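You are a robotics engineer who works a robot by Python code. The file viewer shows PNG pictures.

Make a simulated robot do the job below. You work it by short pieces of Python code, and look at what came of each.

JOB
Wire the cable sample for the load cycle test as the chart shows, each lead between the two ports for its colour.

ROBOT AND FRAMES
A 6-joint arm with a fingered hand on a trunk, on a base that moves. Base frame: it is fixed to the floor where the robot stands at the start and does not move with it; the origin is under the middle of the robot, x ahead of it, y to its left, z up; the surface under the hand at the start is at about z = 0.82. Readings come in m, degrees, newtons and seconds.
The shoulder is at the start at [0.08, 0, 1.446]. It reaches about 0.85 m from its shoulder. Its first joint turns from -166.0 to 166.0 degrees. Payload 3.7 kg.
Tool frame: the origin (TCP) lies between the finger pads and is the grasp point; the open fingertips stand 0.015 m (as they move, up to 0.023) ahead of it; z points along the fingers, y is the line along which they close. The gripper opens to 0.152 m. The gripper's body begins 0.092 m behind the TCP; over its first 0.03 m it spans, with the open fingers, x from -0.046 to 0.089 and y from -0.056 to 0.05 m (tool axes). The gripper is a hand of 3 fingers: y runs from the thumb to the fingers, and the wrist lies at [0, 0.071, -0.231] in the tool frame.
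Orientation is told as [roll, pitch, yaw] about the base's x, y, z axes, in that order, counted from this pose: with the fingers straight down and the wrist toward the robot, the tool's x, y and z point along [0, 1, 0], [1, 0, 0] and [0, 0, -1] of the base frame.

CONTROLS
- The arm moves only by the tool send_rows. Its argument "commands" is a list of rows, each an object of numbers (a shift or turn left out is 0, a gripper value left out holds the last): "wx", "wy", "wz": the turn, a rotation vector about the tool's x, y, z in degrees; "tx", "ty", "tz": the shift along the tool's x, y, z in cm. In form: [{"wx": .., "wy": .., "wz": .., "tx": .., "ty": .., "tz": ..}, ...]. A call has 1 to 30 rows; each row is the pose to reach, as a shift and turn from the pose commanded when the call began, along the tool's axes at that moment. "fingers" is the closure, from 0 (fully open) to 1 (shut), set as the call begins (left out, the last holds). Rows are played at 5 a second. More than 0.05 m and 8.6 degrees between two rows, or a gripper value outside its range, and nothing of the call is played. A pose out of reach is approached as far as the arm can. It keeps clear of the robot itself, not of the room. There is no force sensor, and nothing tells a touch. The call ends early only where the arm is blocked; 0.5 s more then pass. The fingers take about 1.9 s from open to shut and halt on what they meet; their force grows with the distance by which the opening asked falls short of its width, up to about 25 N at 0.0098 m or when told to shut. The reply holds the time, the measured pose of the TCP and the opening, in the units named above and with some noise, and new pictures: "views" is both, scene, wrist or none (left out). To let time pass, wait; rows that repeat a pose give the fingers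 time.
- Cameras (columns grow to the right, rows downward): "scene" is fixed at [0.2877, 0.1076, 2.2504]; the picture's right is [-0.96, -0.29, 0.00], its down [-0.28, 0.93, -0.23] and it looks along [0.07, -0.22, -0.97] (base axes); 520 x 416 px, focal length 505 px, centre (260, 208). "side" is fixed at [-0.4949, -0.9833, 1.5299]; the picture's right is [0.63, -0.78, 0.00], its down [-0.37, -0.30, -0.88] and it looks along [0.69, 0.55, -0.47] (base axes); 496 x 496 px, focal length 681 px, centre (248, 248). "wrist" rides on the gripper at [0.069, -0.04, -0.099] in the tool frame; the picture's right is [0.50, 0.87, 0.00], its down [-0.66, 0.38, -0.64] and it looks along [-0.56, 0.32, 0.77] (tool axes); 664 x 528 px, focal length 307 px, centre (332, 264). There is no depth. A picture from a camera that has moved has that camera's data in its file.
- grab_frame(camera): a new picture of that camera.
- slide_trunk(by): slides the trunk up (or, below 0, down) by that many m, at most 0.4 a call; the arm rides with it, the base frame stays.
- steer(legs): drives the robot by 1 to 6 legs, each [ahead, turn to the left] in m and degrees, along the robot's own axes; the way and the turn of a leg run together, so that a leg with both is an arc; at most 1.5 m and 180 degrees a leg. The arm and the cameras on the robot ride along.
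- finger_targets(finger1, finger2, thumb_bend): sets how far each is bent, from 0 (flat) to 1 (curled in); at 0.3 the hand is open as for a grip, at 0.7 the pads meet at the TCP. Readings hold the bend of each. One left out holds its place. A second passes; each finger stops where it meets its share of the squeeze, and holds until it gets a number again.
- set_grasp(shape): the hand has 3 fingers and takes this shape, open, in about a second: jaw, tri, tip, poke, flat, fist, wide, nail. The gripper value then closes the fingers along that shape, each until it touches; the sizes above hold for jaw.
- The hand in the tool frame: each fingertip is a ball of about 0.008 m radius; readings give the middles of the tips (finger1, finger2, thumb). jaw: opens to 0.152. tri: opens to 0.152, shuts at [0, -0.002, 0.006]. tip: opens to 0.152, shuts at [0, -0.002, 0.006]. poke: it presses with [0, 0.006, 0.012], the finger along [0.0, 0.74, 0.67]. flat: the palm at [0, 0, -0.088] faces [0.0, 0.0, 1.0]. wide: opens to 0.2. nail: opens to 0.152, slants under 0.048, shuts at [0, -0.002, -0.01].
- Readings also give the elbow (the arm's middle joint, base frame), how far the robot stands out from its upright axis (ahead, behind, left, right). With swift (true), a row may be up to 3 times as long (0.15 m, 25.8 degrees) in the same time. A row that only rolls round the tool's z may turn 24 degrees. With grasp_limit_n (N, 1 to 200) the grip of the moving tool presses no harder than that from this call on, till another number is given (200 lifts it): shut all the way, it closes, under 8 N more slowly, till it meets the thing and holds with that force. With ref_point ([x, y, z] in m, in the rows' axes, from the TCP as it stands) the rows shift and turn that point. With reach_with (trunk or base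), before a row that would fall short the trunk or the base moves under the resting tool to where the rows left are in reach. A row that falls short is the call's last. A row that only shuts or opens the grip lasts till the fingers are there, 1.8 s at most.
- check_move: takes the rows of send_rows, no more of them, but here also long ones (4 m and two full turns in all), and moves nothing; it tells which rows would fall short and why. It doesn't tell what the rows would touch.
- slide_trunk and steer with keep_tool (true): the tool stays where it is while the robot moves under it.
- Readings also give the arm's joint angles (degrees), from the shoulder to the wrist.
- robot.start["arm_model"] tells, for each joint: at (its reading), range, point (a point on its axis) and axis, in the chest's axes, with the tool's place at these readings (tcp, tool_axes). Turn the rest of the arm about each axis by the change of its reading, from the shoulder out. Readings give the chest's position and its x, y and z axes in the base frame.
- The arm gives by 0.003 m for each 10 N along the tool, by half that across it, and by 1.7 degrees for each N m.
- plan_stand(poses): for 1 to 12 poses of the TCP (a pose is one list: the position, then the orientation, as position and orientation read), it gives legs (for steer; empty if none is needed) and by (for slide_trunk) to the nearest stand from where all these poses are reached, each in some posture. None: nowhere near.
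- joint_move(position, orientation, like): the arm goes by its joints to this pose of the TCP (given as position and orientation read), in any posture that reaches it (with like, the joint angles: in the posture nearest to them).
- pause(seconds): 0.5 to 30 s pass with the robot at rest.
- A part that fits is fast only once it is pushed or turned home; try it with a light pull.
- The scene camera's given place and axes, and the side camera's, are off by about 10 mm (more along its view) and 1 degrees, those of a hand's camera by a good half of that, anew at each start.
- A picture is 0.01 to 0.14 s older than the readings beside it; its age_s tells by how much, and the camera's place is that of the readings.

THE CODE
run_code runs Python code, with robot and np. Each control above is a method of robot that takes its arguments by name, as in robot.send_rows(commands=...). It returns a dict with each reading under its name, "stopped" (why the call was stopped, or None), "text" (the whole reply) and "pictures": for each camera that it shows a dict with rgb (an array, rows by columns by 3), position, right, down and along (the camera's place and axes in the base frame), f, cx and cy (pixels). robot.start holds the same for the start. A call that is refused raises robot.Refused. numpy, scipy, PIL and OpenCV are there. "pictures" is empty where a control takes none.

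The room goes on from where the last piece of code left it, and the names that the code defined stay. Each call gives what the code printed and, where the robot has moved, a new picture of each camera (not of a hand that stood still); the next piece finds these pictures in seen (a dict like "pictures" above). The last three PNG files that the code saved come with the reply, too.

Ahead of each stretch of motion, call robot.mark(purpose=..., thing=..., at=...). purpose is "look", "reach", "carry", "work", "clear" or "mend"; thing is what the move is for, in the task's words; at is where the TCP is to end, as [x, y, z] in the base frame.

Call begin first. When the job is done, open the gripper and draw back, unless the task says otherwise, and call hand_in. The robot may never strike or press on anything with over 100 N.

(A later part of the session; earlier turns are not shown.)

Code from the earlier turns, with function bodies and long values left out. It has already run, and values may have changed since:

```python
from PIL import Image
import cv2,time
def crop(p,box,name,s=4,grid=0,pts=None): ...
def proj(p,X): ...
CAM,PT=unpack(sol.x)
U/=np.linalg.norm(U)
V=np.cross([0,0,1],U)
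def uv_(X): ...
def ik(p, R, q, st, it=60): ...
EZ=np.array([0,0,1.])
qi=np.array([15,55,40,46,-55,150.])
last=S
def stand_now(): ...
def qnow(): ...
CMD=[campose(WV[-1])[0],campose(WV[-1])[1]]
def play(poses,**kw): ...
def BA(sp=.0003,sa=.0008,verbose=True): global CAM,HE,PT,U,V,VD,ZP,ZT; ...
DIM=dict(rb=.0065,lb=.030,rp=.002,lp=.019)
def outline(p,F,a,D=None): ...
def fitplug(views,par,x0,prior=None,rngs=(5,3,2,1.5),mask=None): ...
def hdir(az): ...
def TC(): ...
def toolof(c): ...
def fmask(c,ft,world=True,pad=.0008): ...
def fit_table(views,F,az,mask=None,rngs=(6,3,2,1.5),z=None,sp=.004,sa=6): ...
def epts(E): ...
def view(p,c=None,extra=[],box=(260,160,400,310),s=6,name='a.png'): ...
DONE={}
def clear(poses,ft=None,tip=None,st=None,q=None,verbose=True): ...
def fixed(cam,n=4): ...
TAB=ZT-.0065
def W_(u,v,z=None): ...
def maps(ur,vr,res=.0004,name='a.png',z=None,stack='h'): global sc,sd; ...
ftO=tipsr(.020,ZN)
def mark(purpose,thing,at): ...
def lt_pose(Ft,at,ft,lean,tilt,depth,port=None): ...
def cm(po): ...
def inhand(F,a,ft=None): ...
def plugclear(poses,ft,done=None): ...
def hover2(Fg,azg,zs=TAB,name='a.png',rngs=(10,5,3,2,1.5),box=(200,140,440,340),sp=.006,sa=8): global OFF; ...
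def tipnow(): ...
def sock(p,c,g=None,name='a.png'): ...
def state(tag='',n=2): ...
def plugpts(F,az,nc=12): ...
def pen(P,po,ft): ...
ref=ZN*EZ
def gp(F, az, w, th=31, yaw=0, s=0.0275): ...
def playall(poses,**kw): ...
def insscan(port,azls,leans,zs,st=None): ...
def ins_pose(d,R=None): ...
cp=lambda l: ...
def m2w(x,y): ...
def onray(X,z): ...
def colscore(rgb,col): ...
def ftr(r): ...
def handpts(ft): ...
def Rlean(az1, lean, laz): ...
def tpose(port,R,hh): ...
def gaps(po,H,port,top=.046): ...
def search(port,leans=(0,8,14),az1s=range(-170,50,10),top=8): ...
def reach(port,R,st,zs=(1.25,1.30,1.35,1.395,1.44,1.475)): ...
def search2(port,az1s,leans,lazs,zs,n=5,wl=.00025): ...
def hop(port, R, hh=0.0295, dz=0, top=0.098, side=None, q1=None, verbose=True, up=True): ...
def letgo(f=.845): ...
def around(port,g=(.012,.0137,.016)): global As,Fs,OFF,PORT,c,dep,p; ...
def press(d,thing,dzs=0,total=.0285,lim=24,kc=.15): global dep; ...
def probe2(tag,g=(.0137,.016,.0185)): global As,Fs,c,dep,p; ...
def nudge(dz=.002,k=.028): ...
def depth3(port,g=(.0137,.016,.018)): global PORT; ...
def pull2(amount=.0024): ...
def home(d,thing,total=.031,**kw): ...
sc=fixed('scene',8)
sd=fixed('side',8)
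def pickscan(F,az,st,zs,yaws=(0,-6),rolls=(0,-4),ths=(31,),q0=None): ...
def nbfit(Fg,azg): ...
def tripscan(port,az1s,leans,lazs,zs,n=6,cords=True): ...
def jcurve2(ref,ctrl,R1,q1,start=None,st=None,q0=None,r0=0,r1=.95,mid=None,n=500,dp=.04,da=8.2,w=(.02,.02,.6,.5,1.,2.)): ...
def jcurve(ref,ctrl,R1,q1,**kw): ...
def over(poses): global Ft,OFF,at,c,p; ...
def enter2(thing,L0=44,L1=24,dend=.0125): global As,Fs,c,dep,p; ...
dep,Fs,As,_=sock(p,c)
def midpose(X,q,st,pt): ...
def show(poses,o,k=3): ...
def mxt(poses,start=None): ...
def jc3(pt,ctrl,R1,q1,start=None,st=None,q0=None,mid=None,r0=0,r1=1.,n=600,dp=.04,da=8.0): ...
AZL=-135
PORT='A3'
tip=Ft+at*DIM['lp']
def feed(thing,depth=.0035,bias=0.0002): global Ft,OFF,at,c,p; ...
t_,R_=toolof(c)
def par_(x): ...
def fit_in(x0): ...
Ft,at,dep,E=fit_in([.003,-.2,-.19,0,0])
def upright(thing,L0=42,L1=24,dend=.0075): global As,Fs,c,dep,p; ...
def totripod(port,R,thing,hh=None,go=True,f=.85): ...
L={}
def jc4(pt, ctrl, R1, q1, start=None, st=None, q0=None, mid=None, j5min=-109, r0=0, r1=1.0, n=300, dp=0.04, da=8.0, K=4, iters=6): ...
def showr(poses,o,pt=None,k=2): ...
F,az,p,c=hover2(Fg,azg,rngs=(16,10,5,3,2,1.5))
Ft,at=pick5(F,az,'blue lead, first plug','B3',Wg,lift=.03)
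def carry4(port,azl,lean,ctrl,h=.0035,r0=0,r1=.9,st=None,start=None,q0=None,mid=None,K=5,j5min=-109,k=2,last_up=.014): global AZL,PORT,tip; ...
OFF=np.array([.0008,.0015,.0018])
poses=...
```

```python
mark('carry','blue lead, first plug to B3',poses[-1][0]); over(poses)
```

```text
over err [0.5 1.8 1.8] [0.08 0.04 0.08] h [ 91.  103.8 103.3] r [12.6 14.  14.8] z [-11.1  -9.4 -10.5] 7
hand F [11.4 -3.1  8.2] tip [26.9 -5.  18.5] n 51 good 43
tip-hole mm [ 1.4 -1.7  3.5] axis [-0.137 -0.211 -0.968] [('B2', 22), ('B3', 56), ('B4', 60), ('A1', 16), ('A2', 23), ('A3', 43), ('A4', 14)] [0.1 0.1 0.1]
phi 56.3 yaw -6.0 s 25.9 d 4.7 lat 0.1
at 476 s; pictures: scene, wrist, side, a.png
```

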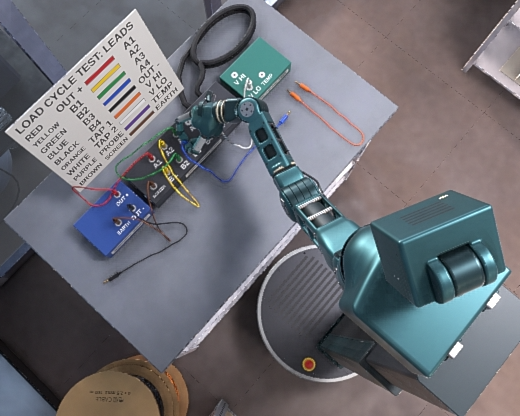

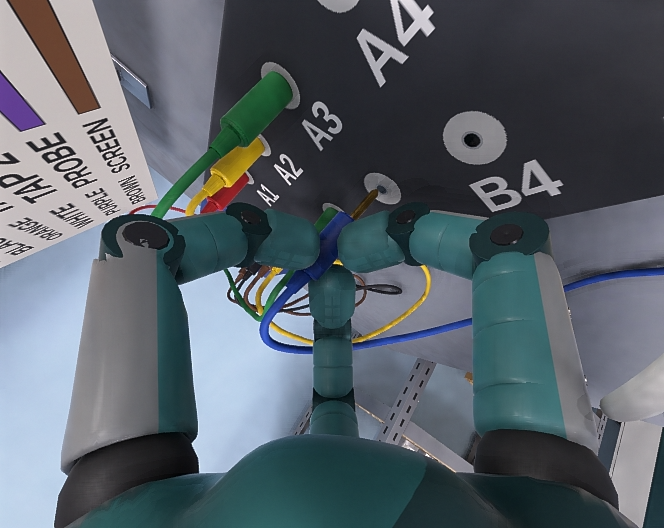

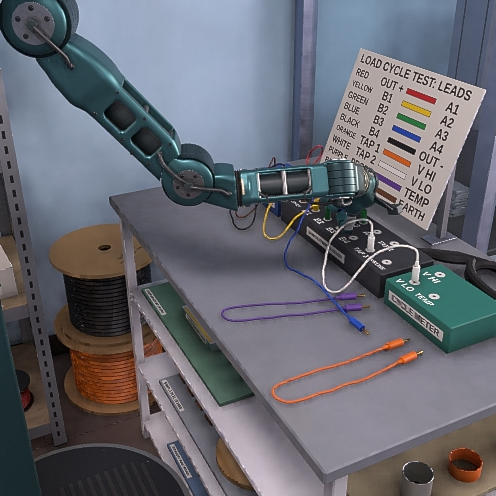

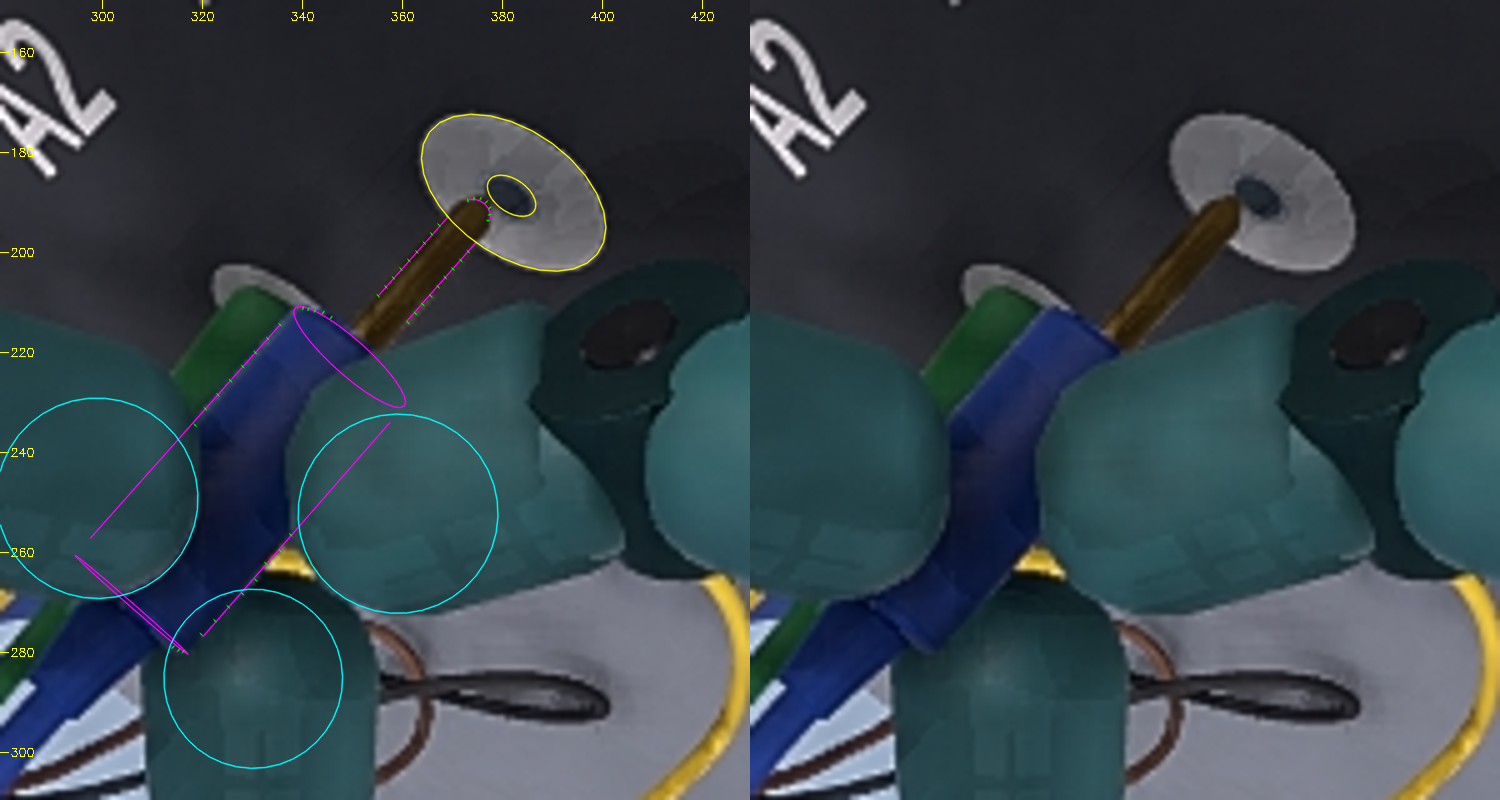

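```python
def feed(thing,depth=.0035,bias=0.0002):
    global p,c,Ft,at,OFF,t_,R_,dep
    t_,R_=toolof(c); T_=t_+R_@(Ft+at*DIM['lp']); a=R_@at; e=PT[PORT]-T_; ah=a*[1,1,0]/-a[2]; h0=-e[2]; Fo=Ft.copy(); ao=at.copy()
    pts=[e*[1,1,0]-ah*(bias+.001)+[0,0,-max(0,h0-.0025)], e+[0,0,-.0003]-ah*bias, e+[0,0,-depth]+ah*(depth-.0015)]
    mark('work',thing,CMD[0]+pts[-1]); play([(CMD[0]+d_,CMD[1]) for d_ in pts])
    p,c=state('fed',3); t_,R_=toolof(c); OFF=t_-CMD[0]; print('expected tip',((t_+R_@(Ft+at*DIM['lp'])-PT[PORT])*1000).round(1))
    Ft,at,dep,E=fit_in([.003,ah[0],ah[1],0,0]); print(inhand(Ft,at),'slid %.1f'%((Fo-Ft)@ao*1000)); box=(280,150,430,310)
    Image.fromarray(np.hstack([view(p,extra=outline(TC(),Ft,at)+epts(E),box=box,s=5,name=None),crop(p,box,None,5)])).save('a.png')
feed('blue lead, first plug into B3')
```

```text
fed err [-0.2  2.   2.3] [-0.09  0.03  0.08] h [84.5 97.2 96.7] r [12.6 14.  14.8] z [-11.1  -9.4 -10.5] 7
expected tip [-1.  -0.3 -3. ]
depth 3.0 axis [-0.117 -0.193 -0.974] off [0. 0.] 42
phi 54.6 yaw -6.0 s 25.9 d 3.6 lat -0.6 slid 0.1
at 477 s; pictures: scene, wrist, side, a.png
```

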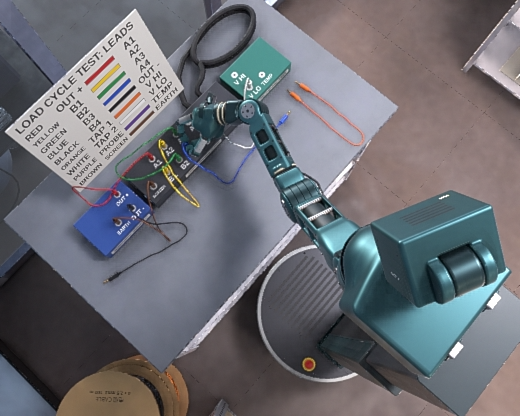

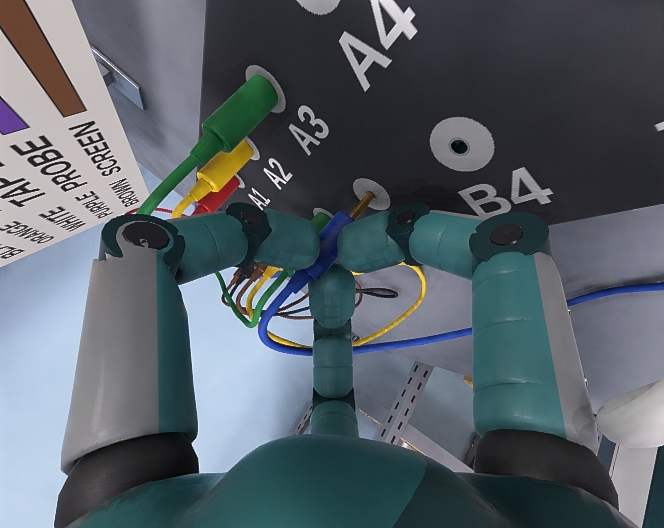

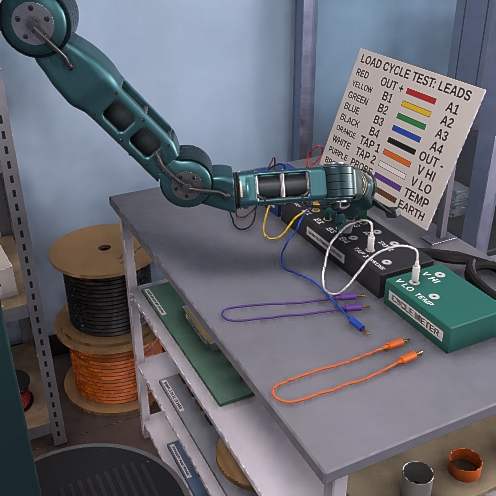

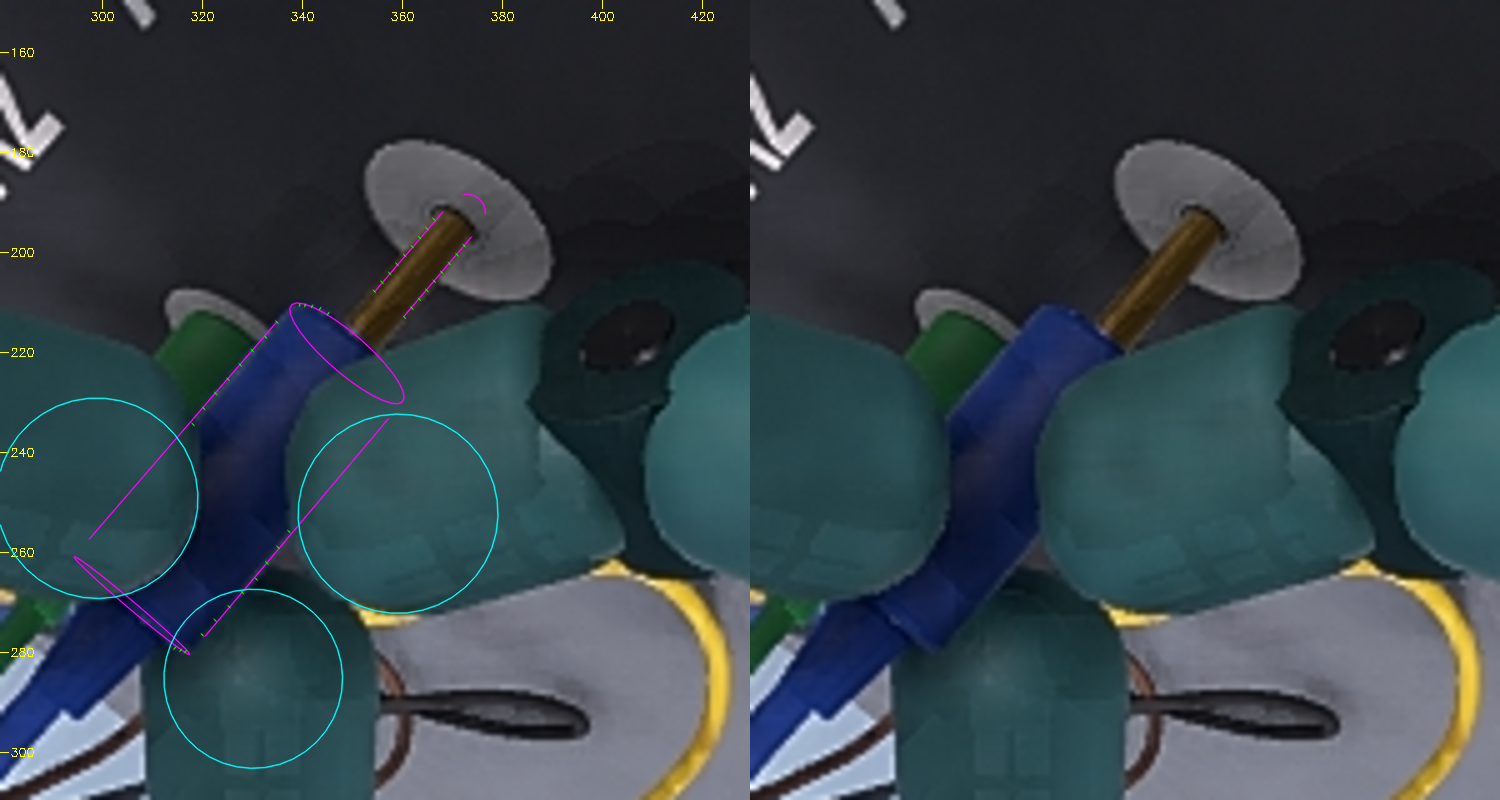

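```python
upright('blue lead, first plug into B3')
for R in (Rlean(-122,3,-122),Rlean(-122,0,0),Rlean(-115,2,-150)):
    try: totripod('B3',R,'',go=False)
    except AssertionError: print('no')
```

```text
rows 6 ik err 0.0 margin -2.8 at 5 maxdq 7.2 | [('f1', 'box', 7, 0), ('f3', 'plug A3', 13, 0), ('f2', 'plug B2', 23, 0), ('cam', 'plug TAP2', 25, 0), ('f3', 'box', 27, 5), ('f2', 'box', 29, 5), ('f1', 'plug TAP2', 35, 1)]
(13, 'f3', 'A3', 0) (np.float64(5.17), np.float64(0.004))
Traceback (most recent call last):
  File "code310", line 1, in <module>
    upright('blue lead, first plug into B3')
    ~~~~~~~^^^^^^^^^^^^^^^^^^^^^^^^^^^^^^^^^
  File "code295", line 7, in upright
    assert o[:,7].min()>1.5 and o[:,6].max()<.1
           ^^^^^^^^^^^^^^^^^^^^^^^^^^^^^^^^^^^^
AssertionError
at 477 s; pictures: none, as the robot has not moved
```

```python
def upright(thing,L0=42,L1=24,dend=.0075,daz=0,go=True):
    global p,c,dep,Fs,As,AZL
    ft0=np.array(last['fingertips']); tl=np.degrees(np.arccos(at[2]))-L0; a0=AZL
    seq=[(L0,tl*.8,.004),(L0-2,tl*.5,.005),(L0-5.5,tl*.2,.0062)]
    n=int(np.ceil((L0-5.5-L1)/5.5)); seq+=[(L,0,d_) for L,d_ in zip(np.linspace(L0-5.5,L1,n+1)[1:],np.linspace(.0068,dend,n))]
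    poses=[]
    for i,s_ in enumerate(seq): AZL=a0+daz*(i+1)/len(seq); poses.append(cm(lt_pose(Ft,at,ft0,*s_)))
    AZL=a0; real=[(P[0]+OFF,P[1]) for P in poses]; o,b=clear(real); print(plugclear(real,ft0),mxt(poses),o[:,5].round())
    assert o[:,7].min()>1.5 and o[:,6].max()<.1
    if not go: return
    mark('work',thing,poses[-1][0]); AZL=a0+daz
    r=play(poses); p,c=state('in',2); dep,Fs,As,_=sock(p,c); print('tilt',np.degrees(As[:2]).round(1))
upright('blue lead, first plug into B3',daz=8)
for R in (Rlean(-122,3,-122),Rlean(-122,0,0),Rlean(-115,2,-150)):
    try: totripod('B3',R,'',go=False)
    except AssertionError: print('no')
```

```text
rows 6 ik err 0.0 margin 7.2 at 5 maxdq 5.9 | [('f1', 'box', 7, 0), ('f3', 'plug A3', 13, 0), ('f2', 'plug B2', 24, 0), ('cam', 'plug TAP2', 26, 0), ('f3', 'box', 27, 5), ('f2', 'box', 29, 5), ('f1', 'plug TAP2', 32, 2)]
(13, 'f3', 'A3', 0) (np.float64(4.28), np.float64(0.004)) [154. 154. 156. 159. 162. 165.]
in err [0.9 2.1 3. ] [-0.02 -0.07 -0.09] h [87.7 95.5 93.5] r [12.6 14.  14.8] z [-11.1  -9.4 -10.5] 6
DEPTH 5.3 front,rear [(5.2, 10), (6.1, 6)] | phi 24.6 yaw -6.2 s 25.4 d 3.0 lat -0.2
tilt [-1.1 -0. ]
margin 7.8 j3 67.0 plugs [(11, 'A3'), (9, 'A3'), (6, 'A3'), (6, 'A3'), (10, 'A3'), (12, 'A3')] chart 79 own [1.8 1.6 1.9 3.  4.7 5.5]
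margin 7.8 j3 67.0 plugs [(11, 'A3'), (8, 'A3'), (5, 'A3'), (6, 'A3'), (10, 'A3'), (12, 'A3')] chart 79 own [1.8 1.6 1.9 3.  4.7 5.6]
margin 7.8 j3 67.0 plugs [(11, 'A3'), (9, 'A3'), (6, 'A3'), (7, 'A3'), (10, 'A3'), (15, 'A3'), (17, 'A3')] chart 75 own [1.8 1.5 1.5 2.1 3.3 4.8 5.6]
at 479 s; pictures: scene, wrist, side, a.png
```

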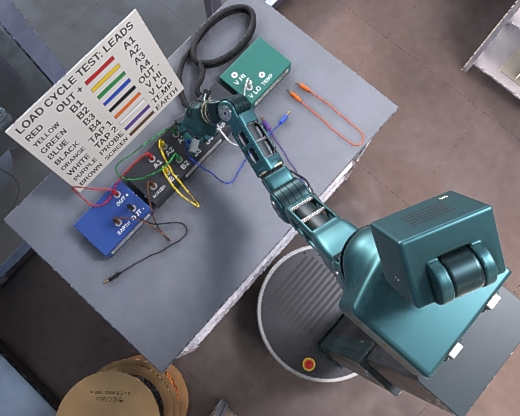

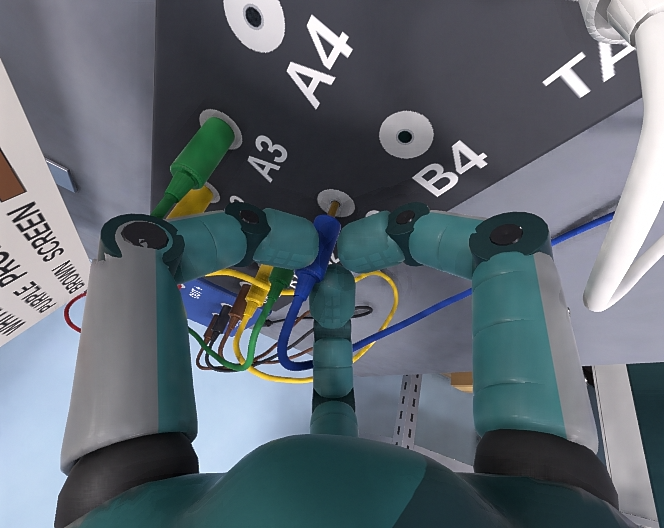

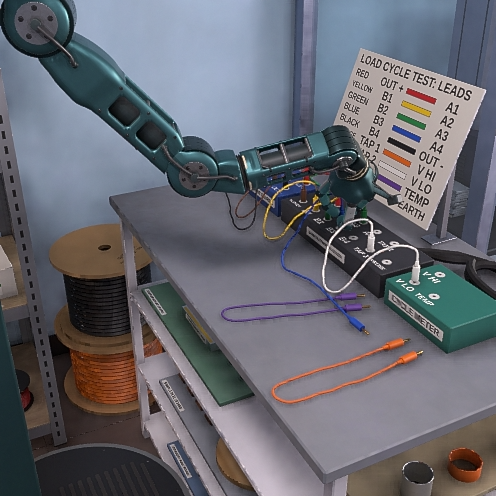

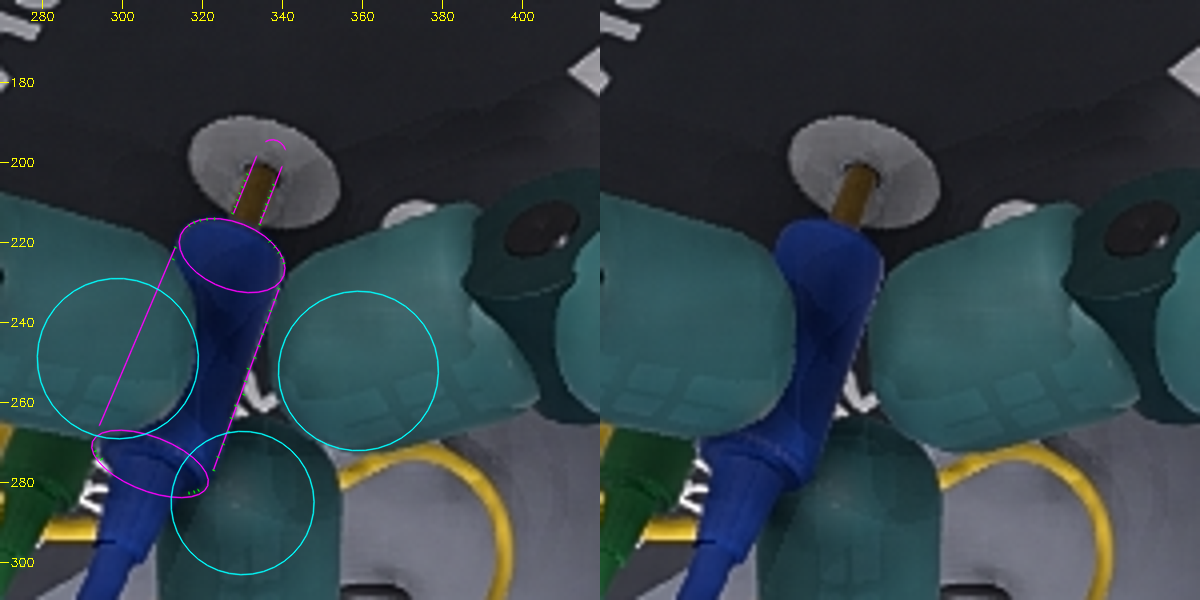

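```python
d=totripod('B3',Rlean(-122,3,-122),'blue lead, plug in B3')
```

```text
margin 7.8 j3 67.0 plugs [(11, 'A3'), (9, 'A3'), (6, 'A3'), (6, 'A3'), (10, 'A3'), (12, 'A3')] chart 79 own [1.8 1.6 1.9 3.  4.7 5.5]
around err [0.7 2.1 2.3] [ 0.02  0.15 -0.3 ] h [93.3 94.7 94.3] r [19.3 20.1 19.8] z [-10.2 -10.1  -9.8] 7
depth 5.4 tilt [-0.1 -5. ] n 56 shift [-0.8  3.5] s 25.0 [('OUT+', 16), ('B3', 48), ('B4', 60), ('TAP2', 44), ('A2', 33), ('A3', 41), ('A4', 38)]
at 481 s; pictures: scene, wrist, side, a.png
```

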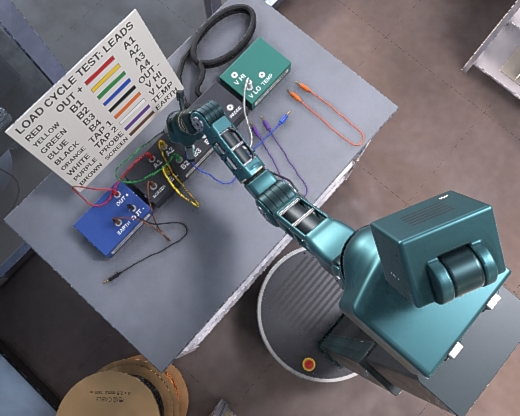

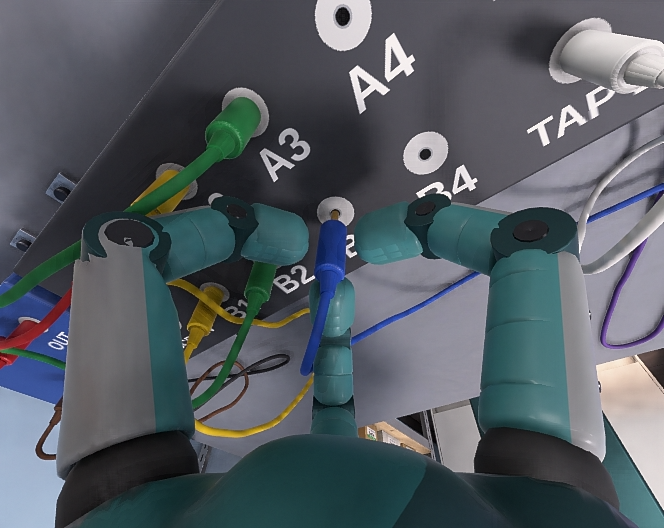

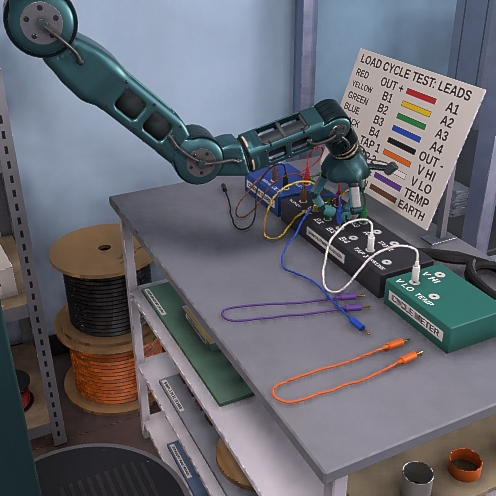

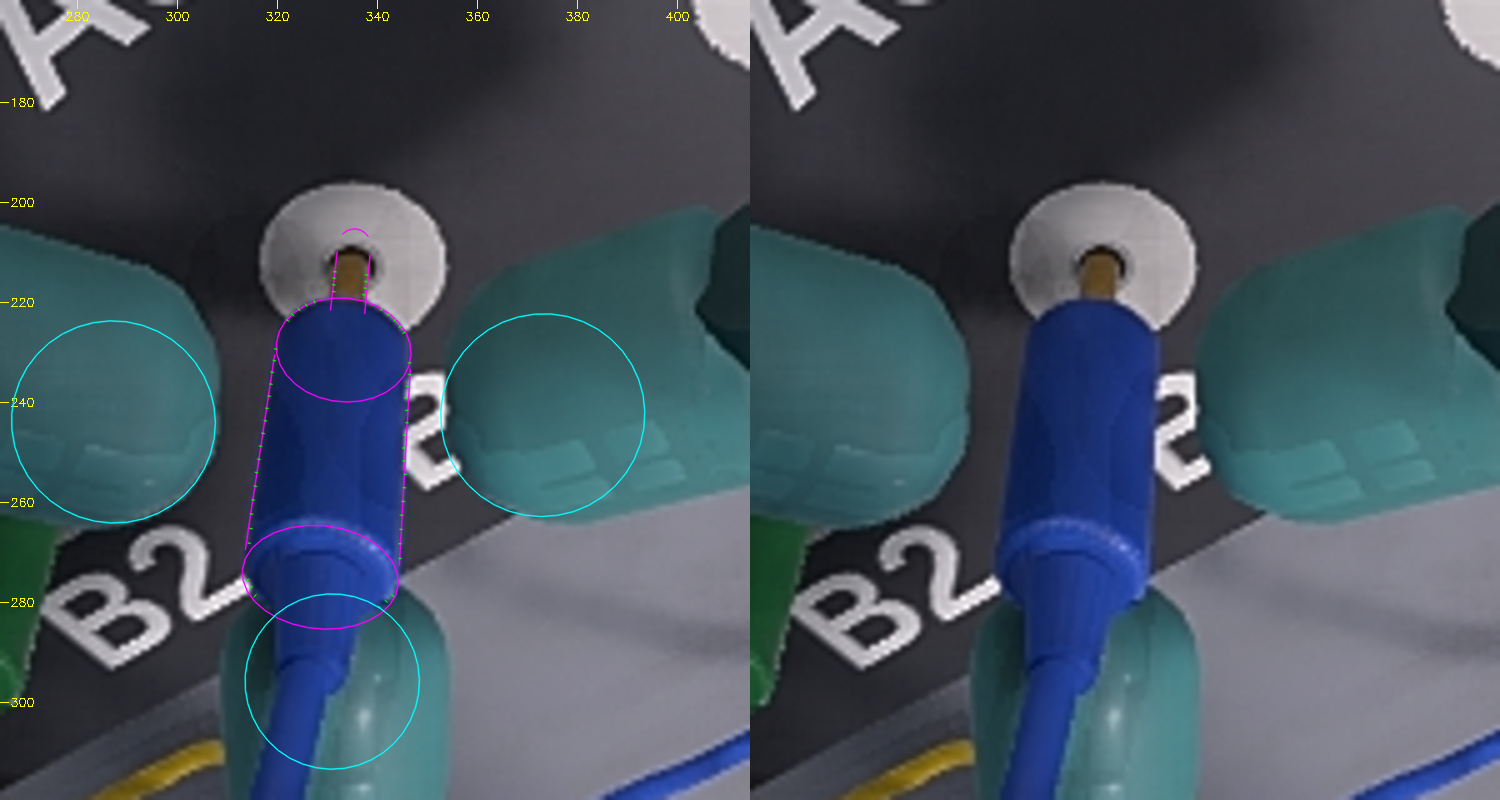

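```python
def dnet(d): return d+np.r_[.8*As[:2]*(.0187-dep+.024),0]
print(dnet(d)); ok=home(dnet(d),'blue lead, plug in B3',total=.031); print(ok)
if ok: DONE['B3']='blue'
```

```text
[-0.0009  0.0009  0.    ]
press hand z 889.7 lag [ 0.4 -2.1 10.9] depth 17.7 tilt [-1.4  0.1] s [22.9 23.6 24.8] dist [13.6 12.6 10.7] 19
hand sank 14.7
pull hand z 890.4 lag [-0.1 -0.5 -2.5] depth 17.7 tilt [-1.2  0.3] s [23.1 23.1 24.6] dist [11.4 12.  10.1] 17
hand rose 0.8
free hand z 890.6 lag [-0.1 -0.6  0.2] depth 17.9 tilt [-1.  -0.1] s [22.4 24.  24.1] dist [22.  20.7 19.6] 48
('B3', 17.9, [(17.7, 8), (18.1, 6)])
True
at 486 s; pictures: scene, wrist, side, a.png
```

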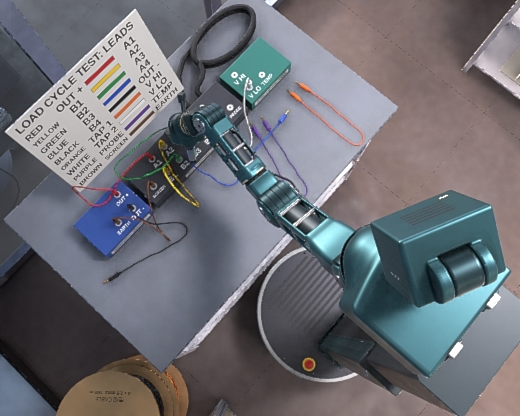

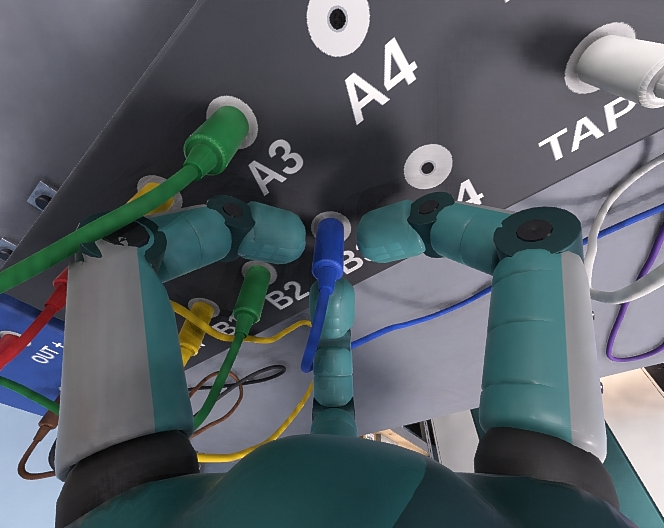

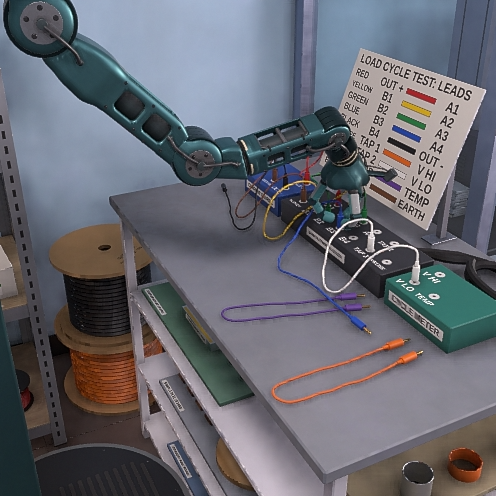

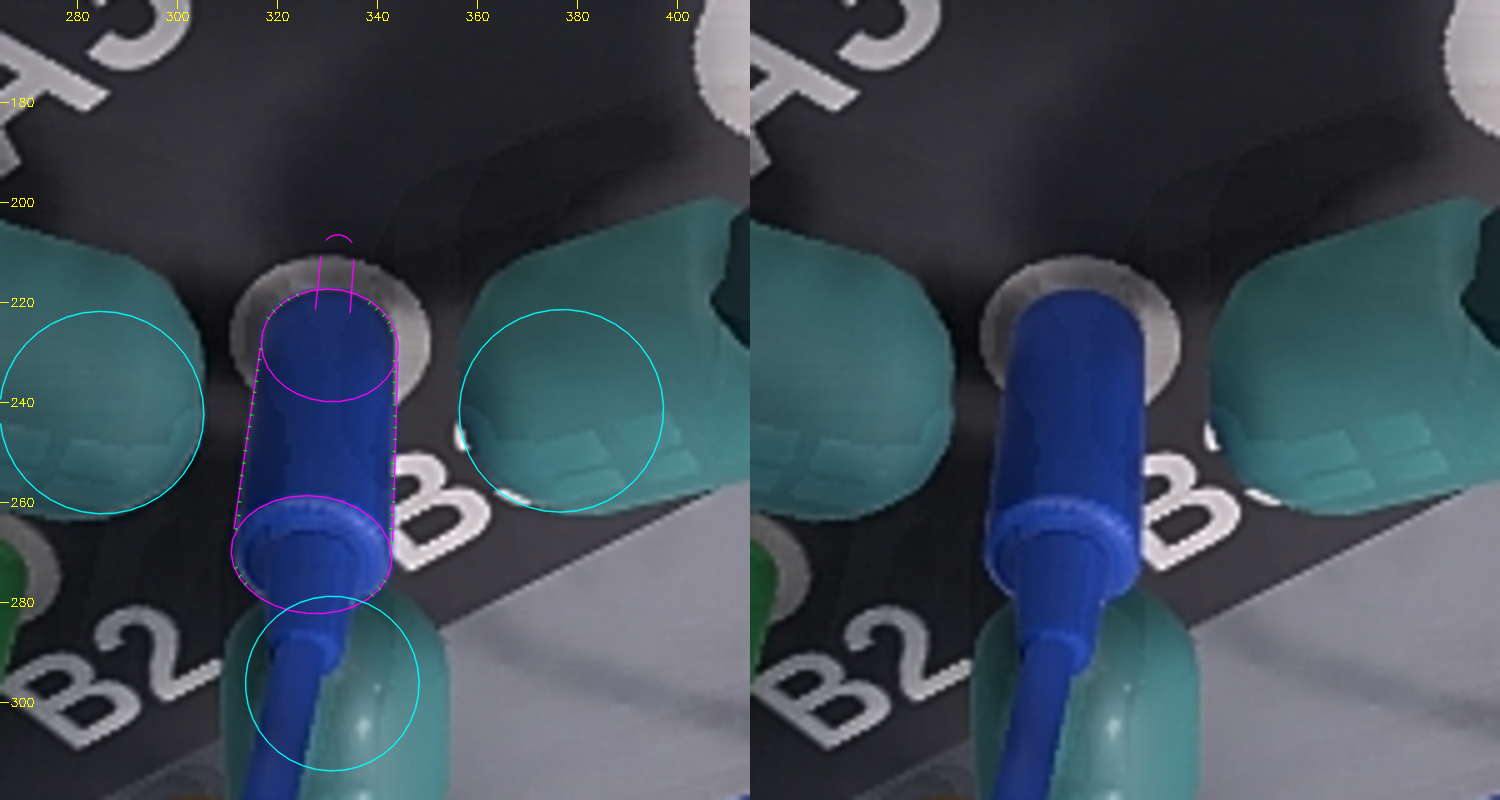

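```python
maps((.16,.54),(-.30,.02),res=.0005,z=ZT)
```

```text
at 486 s; pictures: a.png
```

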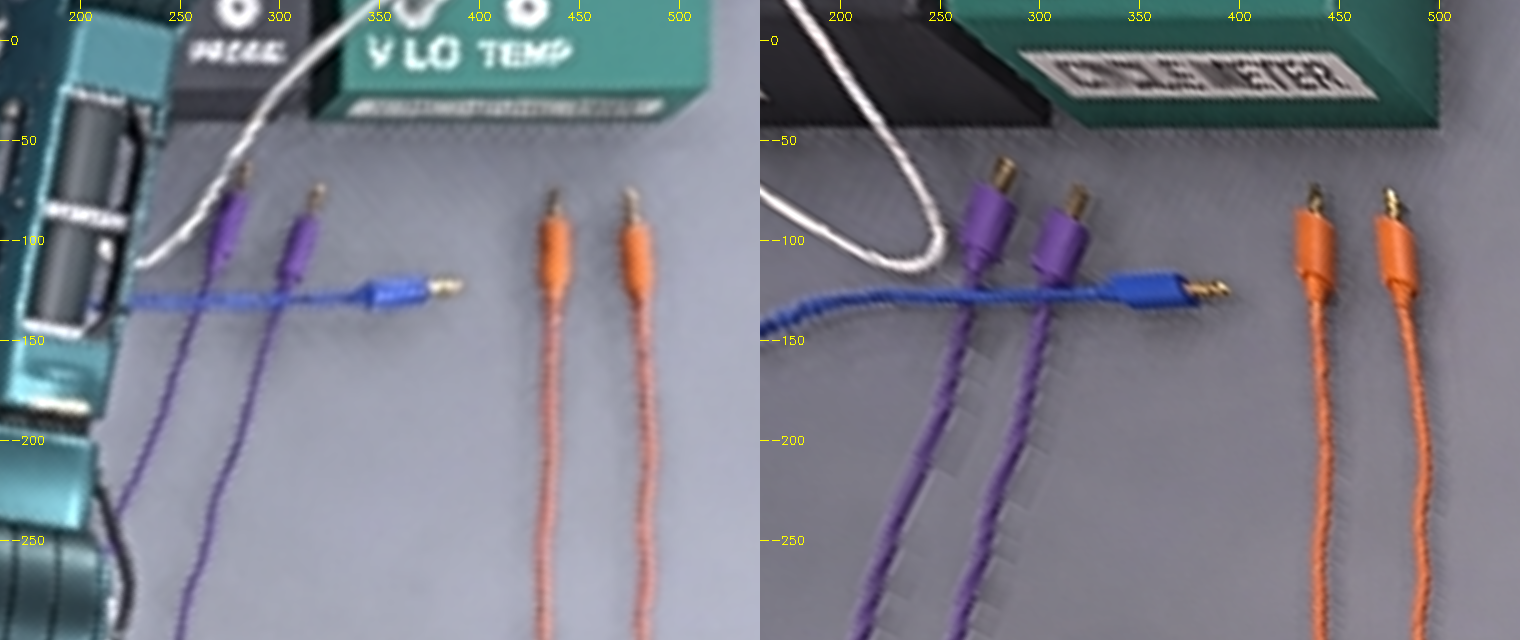

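```python
for nm,(u,v,a) in dict(p2=(.314,-.0994,-44),b2=(.374,-.1245,-111)).items():
    F_,a_,s_,E_=fit_table([sc,sd],W_(u,v,ZT),a,rngs=(3,2,1.5)); L[nm]=(F_,a_); print(nm,uv_(F_).round(4),round(a_,1),[len(e) for e in E_])
Fg=W_(.374,-.1245,ZT); azg=-111.
pickscan(Fg,azg,stand_now(),(1.30,1.349,1.38,1.41,1.44,1.47),yaws=(0,-6,6),rolls=(0,-4,4),q0=np.array([30,30,70,40,-100,90.]))
Pp=plugpts(W_(.314,-.094,ZT),-44)
for yaw in (0,-6,6):
    print(yaw,[round(pen(Pp,gp(Fg,azg,(10.5,0,r_),yaw=yaw),ftO)[0]*1000,1) for r_ in (-4,0,4)])
print(clear([gp(Fg,azg,(10.5,0,0))],q=np.array([30,30,70,40,-100,90.]))[0].round())
```

```text
p2 [ 0.3143 -0.0917] -43.4 [71, 75]
b2 [ 0.3719 -0.1244] -110.0 [75, 75]
0 0 31 ['85/40', '76/50', '68/56', '59/64', '48/72', '31/83'] [ 30.  31.  31.  23. -31.  91.]
0 -4 31 ['82/37', '73/47', '65/54', '56/62', '44/70', '19/86'] [ 29.  37.  20.  20. -29.  93.]
0 4 31 ['88/42', '78/52', '71/59', '62/66', '52/74', '36/84'] [ 31.  27.  37.  29. -31.  86.]
-6 0 31 ['84/41', '74/51', '67/58', '58/66', '47/74', '27/87'] [ 29.  33.  28.  17. -27. 102.]
-6 -4 31 ['81/38', '71/49', '63/56', '54/63', '41/73', '-'] [ 28.  45.   1.  18. -17.  99.]
-6 4 31 ['87/44', '77/54', '70/61', '61/68', '50/77', '34/87'] [ 30.  28.  35.  22. -27.  98.]
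6 0 31 ['86/38', '76/47', '69/54', '60/61', '49/69', '33/80'] [ 32.  30.  33.  28. -35.  81.]
6 -4 31 ['83/35', '74/45', '66/52', '57/59', '46/68', '25/81'] [ 30.  34.  26.  24. -34.  84.]
6 4 31 ['88/40', '78/50', '71/56', '63/63', '52/71', '37/80'] [ 33.  27.  37.  34. -35.  76.]
0 [np.float64(3.2), np.float64(3.6), np.float64(4.3)]
-6 [np.float64(7.3), np.float64(7.7), np.float64(8.3)]
6 [np.float64(-0.9), np.float64(-0.5), np.float64(0.3)]
rows 1 ik err 0.0 margin 49.7 at 0 maxdq 0 | [('f3', 'table', -2, 0), ('f2', 'table', -2, 0), ('f1', 'table', 16, 0), ('f3', 'box', 24, 0), ('cam', 'plug VLO', 33, 0), ('cam', 'box', 52, 0), ('palm', 'box', 55, 0)]
[[ 30.  21.  76.  13. -65. 105.   0.  50.]]
at 486 s; pictures: none, as the robot has not moved
```

```python
Fg=W_(.373,-.1245,ZT); azg=-110.5; OFF=np.array([.0008,.0015,.0018])
g=cm(gp(Fg,azg,(33,-2,0,2),yaw=-4)); t0=CMD[0]+CMD[1]@ref; t1=g[0]+g[1]@ref; q1=ik(*g,np.array([30,21,76,13,-65,105.]),stand_now())[0]
ctrl=[t0+[0,0,.04],t0+[0,0,.08]-V*.012,W_(.17,-.075,.995),W_(.29,-.15,.955),t1+[0,0,.035]-V*.016-U*.003,t1]
poses=jc4(ref,ctrl,g[1],q1,r0=.2,r1=.95,da=8.0,K=5,iters=12,dp=.035)
o,b=clear(poses); print(mxt(poses)); showr(poses,o)
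WH=np.array([W_(*x) for x in [(.35,0,.925),(.345,-.005,.945),(.325,-.02,.955),(.295,-.04,.94),(.27,-.07,.905),(.25,-.095,.87),(.22,-.113,.845),(.2,-.1,.85),(.19,-.07,.90),(.195,-.04,.94),(.205,-.012,.95),(.21,0,.925)]])
ims=[]
for k_ in (sc,sd):
    q=proj(k_,WH); im=np.clip(k_['rgb'],0,255).astype(np.uint8); x0,y0=(q.mean(0)-60).astype(int); im=cv2.resize(im[y0:y0+120,x0:x0+120],None,fx=6,fy=6,interpolation=cv2.INTER_CUBIC)
    for a in q: cv2.circle(im,tuple(((a-[x0,y0])*6).astype(int)),3,(255,0,0),-1)
    ims.append(im)
Image.fromarray(np.hstack(ims)).save('a.png')
```

```text
rows 14 ik err 0.0 margin 20.0 at 2 maxdq 8.5 | [('f3', 'plug B3', 5, 0), ('f2', 'plug B3', 6, 0), ('f3', 'plug A3', 9, 0), ('f1', 'plug B3', 9, 0), ('f3', 'table', 19, 13), ('f2', 'table', 19, 13), ('f3', 'box', 23, 13)]
(np.float64(5.13), np.float64(0.033))
[ 0.103 -0.001] 0.915 [  9.  37.  69.  23. -71. 149.] tilt 3.0
[ 0.115 -0.021] 0.972 [ 10.  36.  84.  21. -84. 152.] tilt 1.0
[ 0.16  -0.063] 0.987 [ 12.  30.  98.  16. -92. 147.] tilt 9.0
[ 0.211 -0.099] 0.979 [ 17.  26. 104.  14. -95. 138.] tilt 15.0
[ 0.264 -0.128] 0.958 [ 23.  22. 105.  14. -93. 129.] tilt 20.0
[ 0.315 -0.142] 0.923 [ 28.  20.  99.  13. -86. 119.] tilt 26.0
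[ 0.351 -0.134] 0.871 [ 30.  20.  85.  10. -72. 111.] tilt 31.0
at 486 s; pictures: a.png
```

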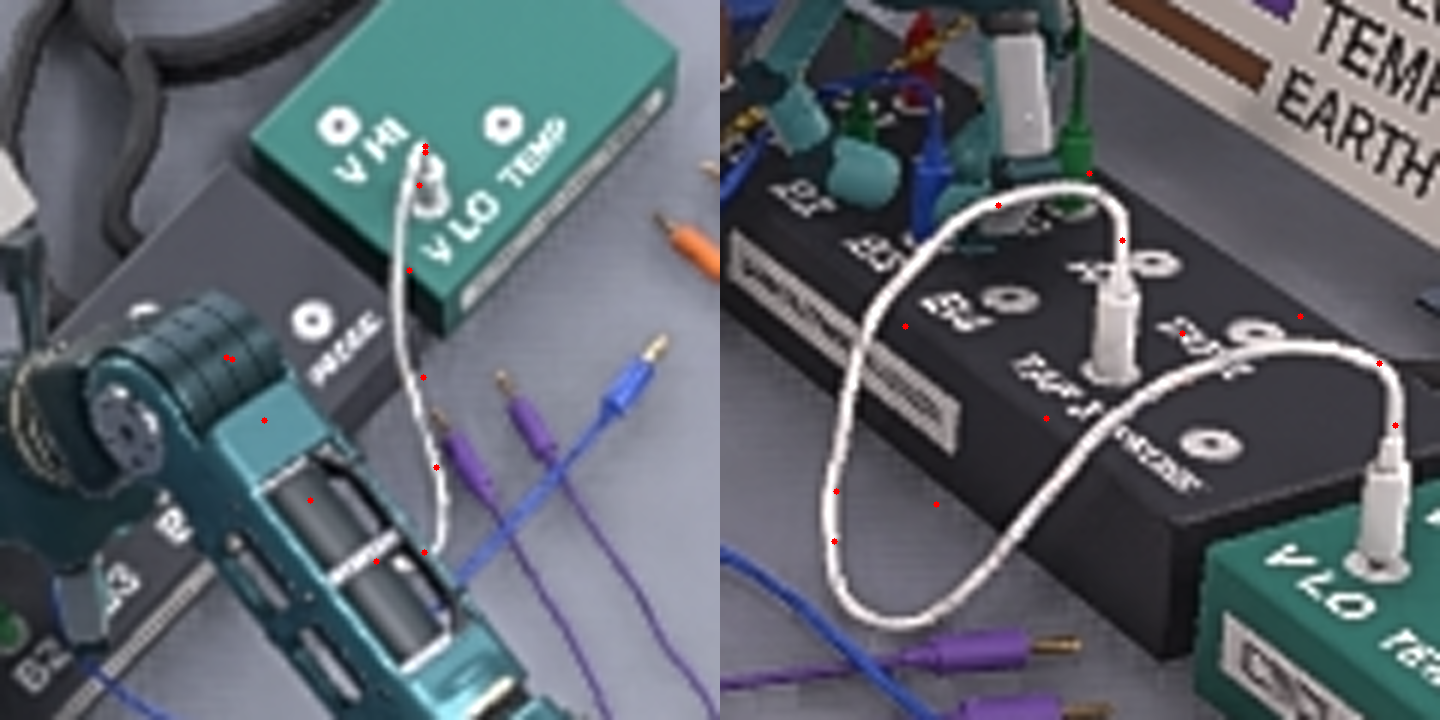

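```python
mark('reach','blue lead, second plug',poses[-1][0]); playall(poses)
F,az,p,c=hover2(Fg,azg,rngs=(14,10,5,3,2,1.5)); print(qnow()); nb=nbfit(W_(.314,-.092,ZT),-43.4)
Pp=plugpts(*nb)
for yaw in (0,-4,-6): print(yaw,[round(pen(Pp,gp(F,az,(10.5,0,r_),yaw=yaw),ftO)[0]*1000,1) for r_ in (-4,0,4)])
```

```text
hover err [-1.8  2.5  2.3] [ 0.04  0.11 -0.31] h [48.8 33.1 32.9] r [20.7 19.7 20.7] z [ -9.9  -9.7 -10.3] 0
plug [ 0.3979 -0.4976  0.8268] [ 0.3683 -0.131 ] -109.4 n 61 good 55 moved [-4.  7.  0.]
[ 29.5  21.4  80.9   9.9 -69.2 111.1]
neighbour [ 0.3134 -0.0918] -43.2 35 37 lat 43.6 ahead -51.5
0 [np.float64(-7.8), np.float64(-5.5), np.float64(-3.2)]
-4 [np.float64(-5.1), np.float64(-3.6), np.float64(-1.6)]
-6 [np.float64(-3.7), np.float64(-2.3), np.float64(-0.6)]
at 489 s; pictures: scene, wrist, side, a.png
```

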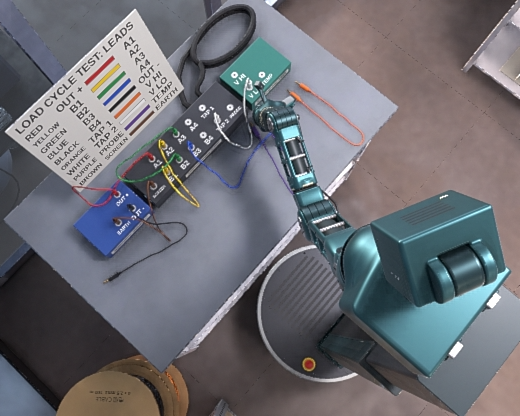

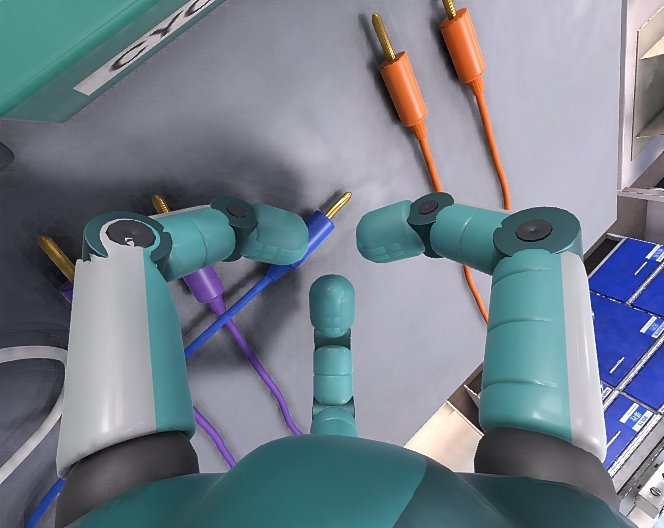

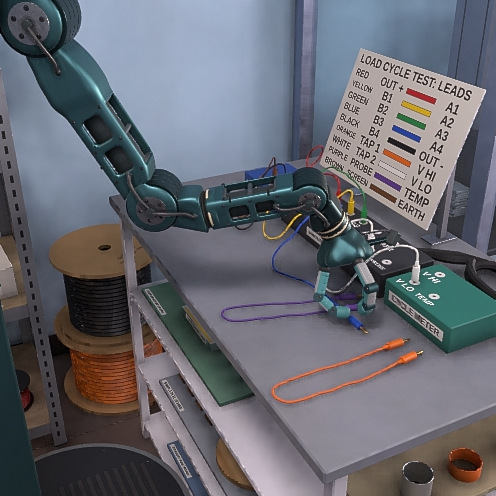

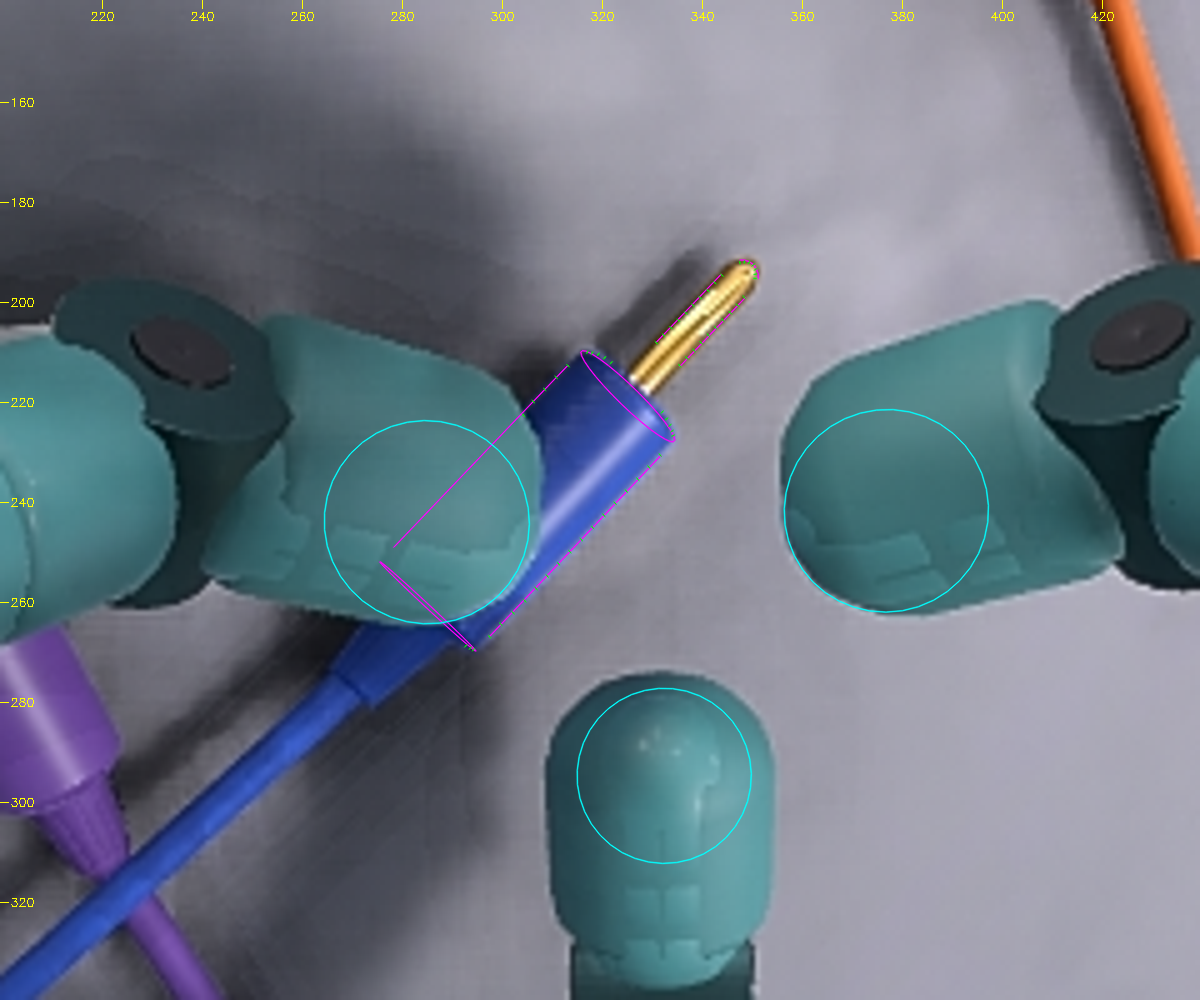

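```python
sd=fixed('side',5)
F5,a5,s5,E5=fit_table([sd],F,az,rngs=(3,2,1.5)); print('side',uv_(F5),a5,len(E5[0]))
x0=np.r_[F,az,0.]; par5=lambda x:(x[:3],hdir(x[3])*np.cos(np.radians(x[4]))+EZ*np.sin(np.radians(x[4])))
x,s5,E5=fitplug([c],par5,x0,prior=lambda x:(x-x0)/[.004,.004,.003,6,6],mask=fmask(c,last['fingertips'],pad=.0003),rngs=(3,2,1.5)); print('wrist 5dof',uv_(x[:3]),x[2]-TAB,x[3:],np.abs(s5.fun).mean())
q=proj(sd,np.array([F]))[0]; x0_,y0_=(q-[45,35]).astype(int); im=cv2.resize(np.clip(sd['rgb'],0,255).astype(np.uint8)[y0_:y0_+70,x0_:x0_+80],None,fx=12,fy=12,interpolation=cv2.INTER_CUBIC)
for X in (F,F+hdir(az)*.0187,F-hdir(az)*.0292,nb[0],nb[0]+hdir(nb[1])*.0187): a=proj(sd,np.array([X]))[0]; cv2.circle(im,tuple(((a-[x0_,y0_])*12).astype(int)),4,(255,0,0),-1)
Image.fromarray(im).save('a.png')
for th in (31,28,25):
  for s_ in (.0275,.024):
    print(th,s_,[[round(float(pen(Pp,gp(F,az,(10.5,0,r_),yaw=yaw,th=th,s=s_),ftO)[0]*1000),1) for r_ in (0,4)] for yaw in (0,-4,-7)])
```

```text
side [ 0.3701 -0.1285] -114.25049116577638 74
wrist 5dof [ 0.3682 -0.1309] 0.006630430561422984 [-111.481    -3.6119] 0.3943804707977674
31 0.0275 [[-5.5, -3.2], [-3.6, -1.6], [-1.7, -0.0]]
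31 0.024 [[-3.3, -1.1], [-0.9, 0.9], [1.1, 2.7]]
28 0.0275 [[-4.6, -2.4], [-2.8, -0.8], [-0.9, 0.7]]
28 0.024 [[-2.4, -0.2], [-0.1, 1.7], [1.9, 3.5]]
25 0.0275 [[-3.8, -2.1], [-2.0, -0.1], [-0.2, 1.5]]
25 0.024 [[-1.5, 0.6], [0.8, 2.5], [2.7, 4.2]]
at 489 s; pictures: a.png
```

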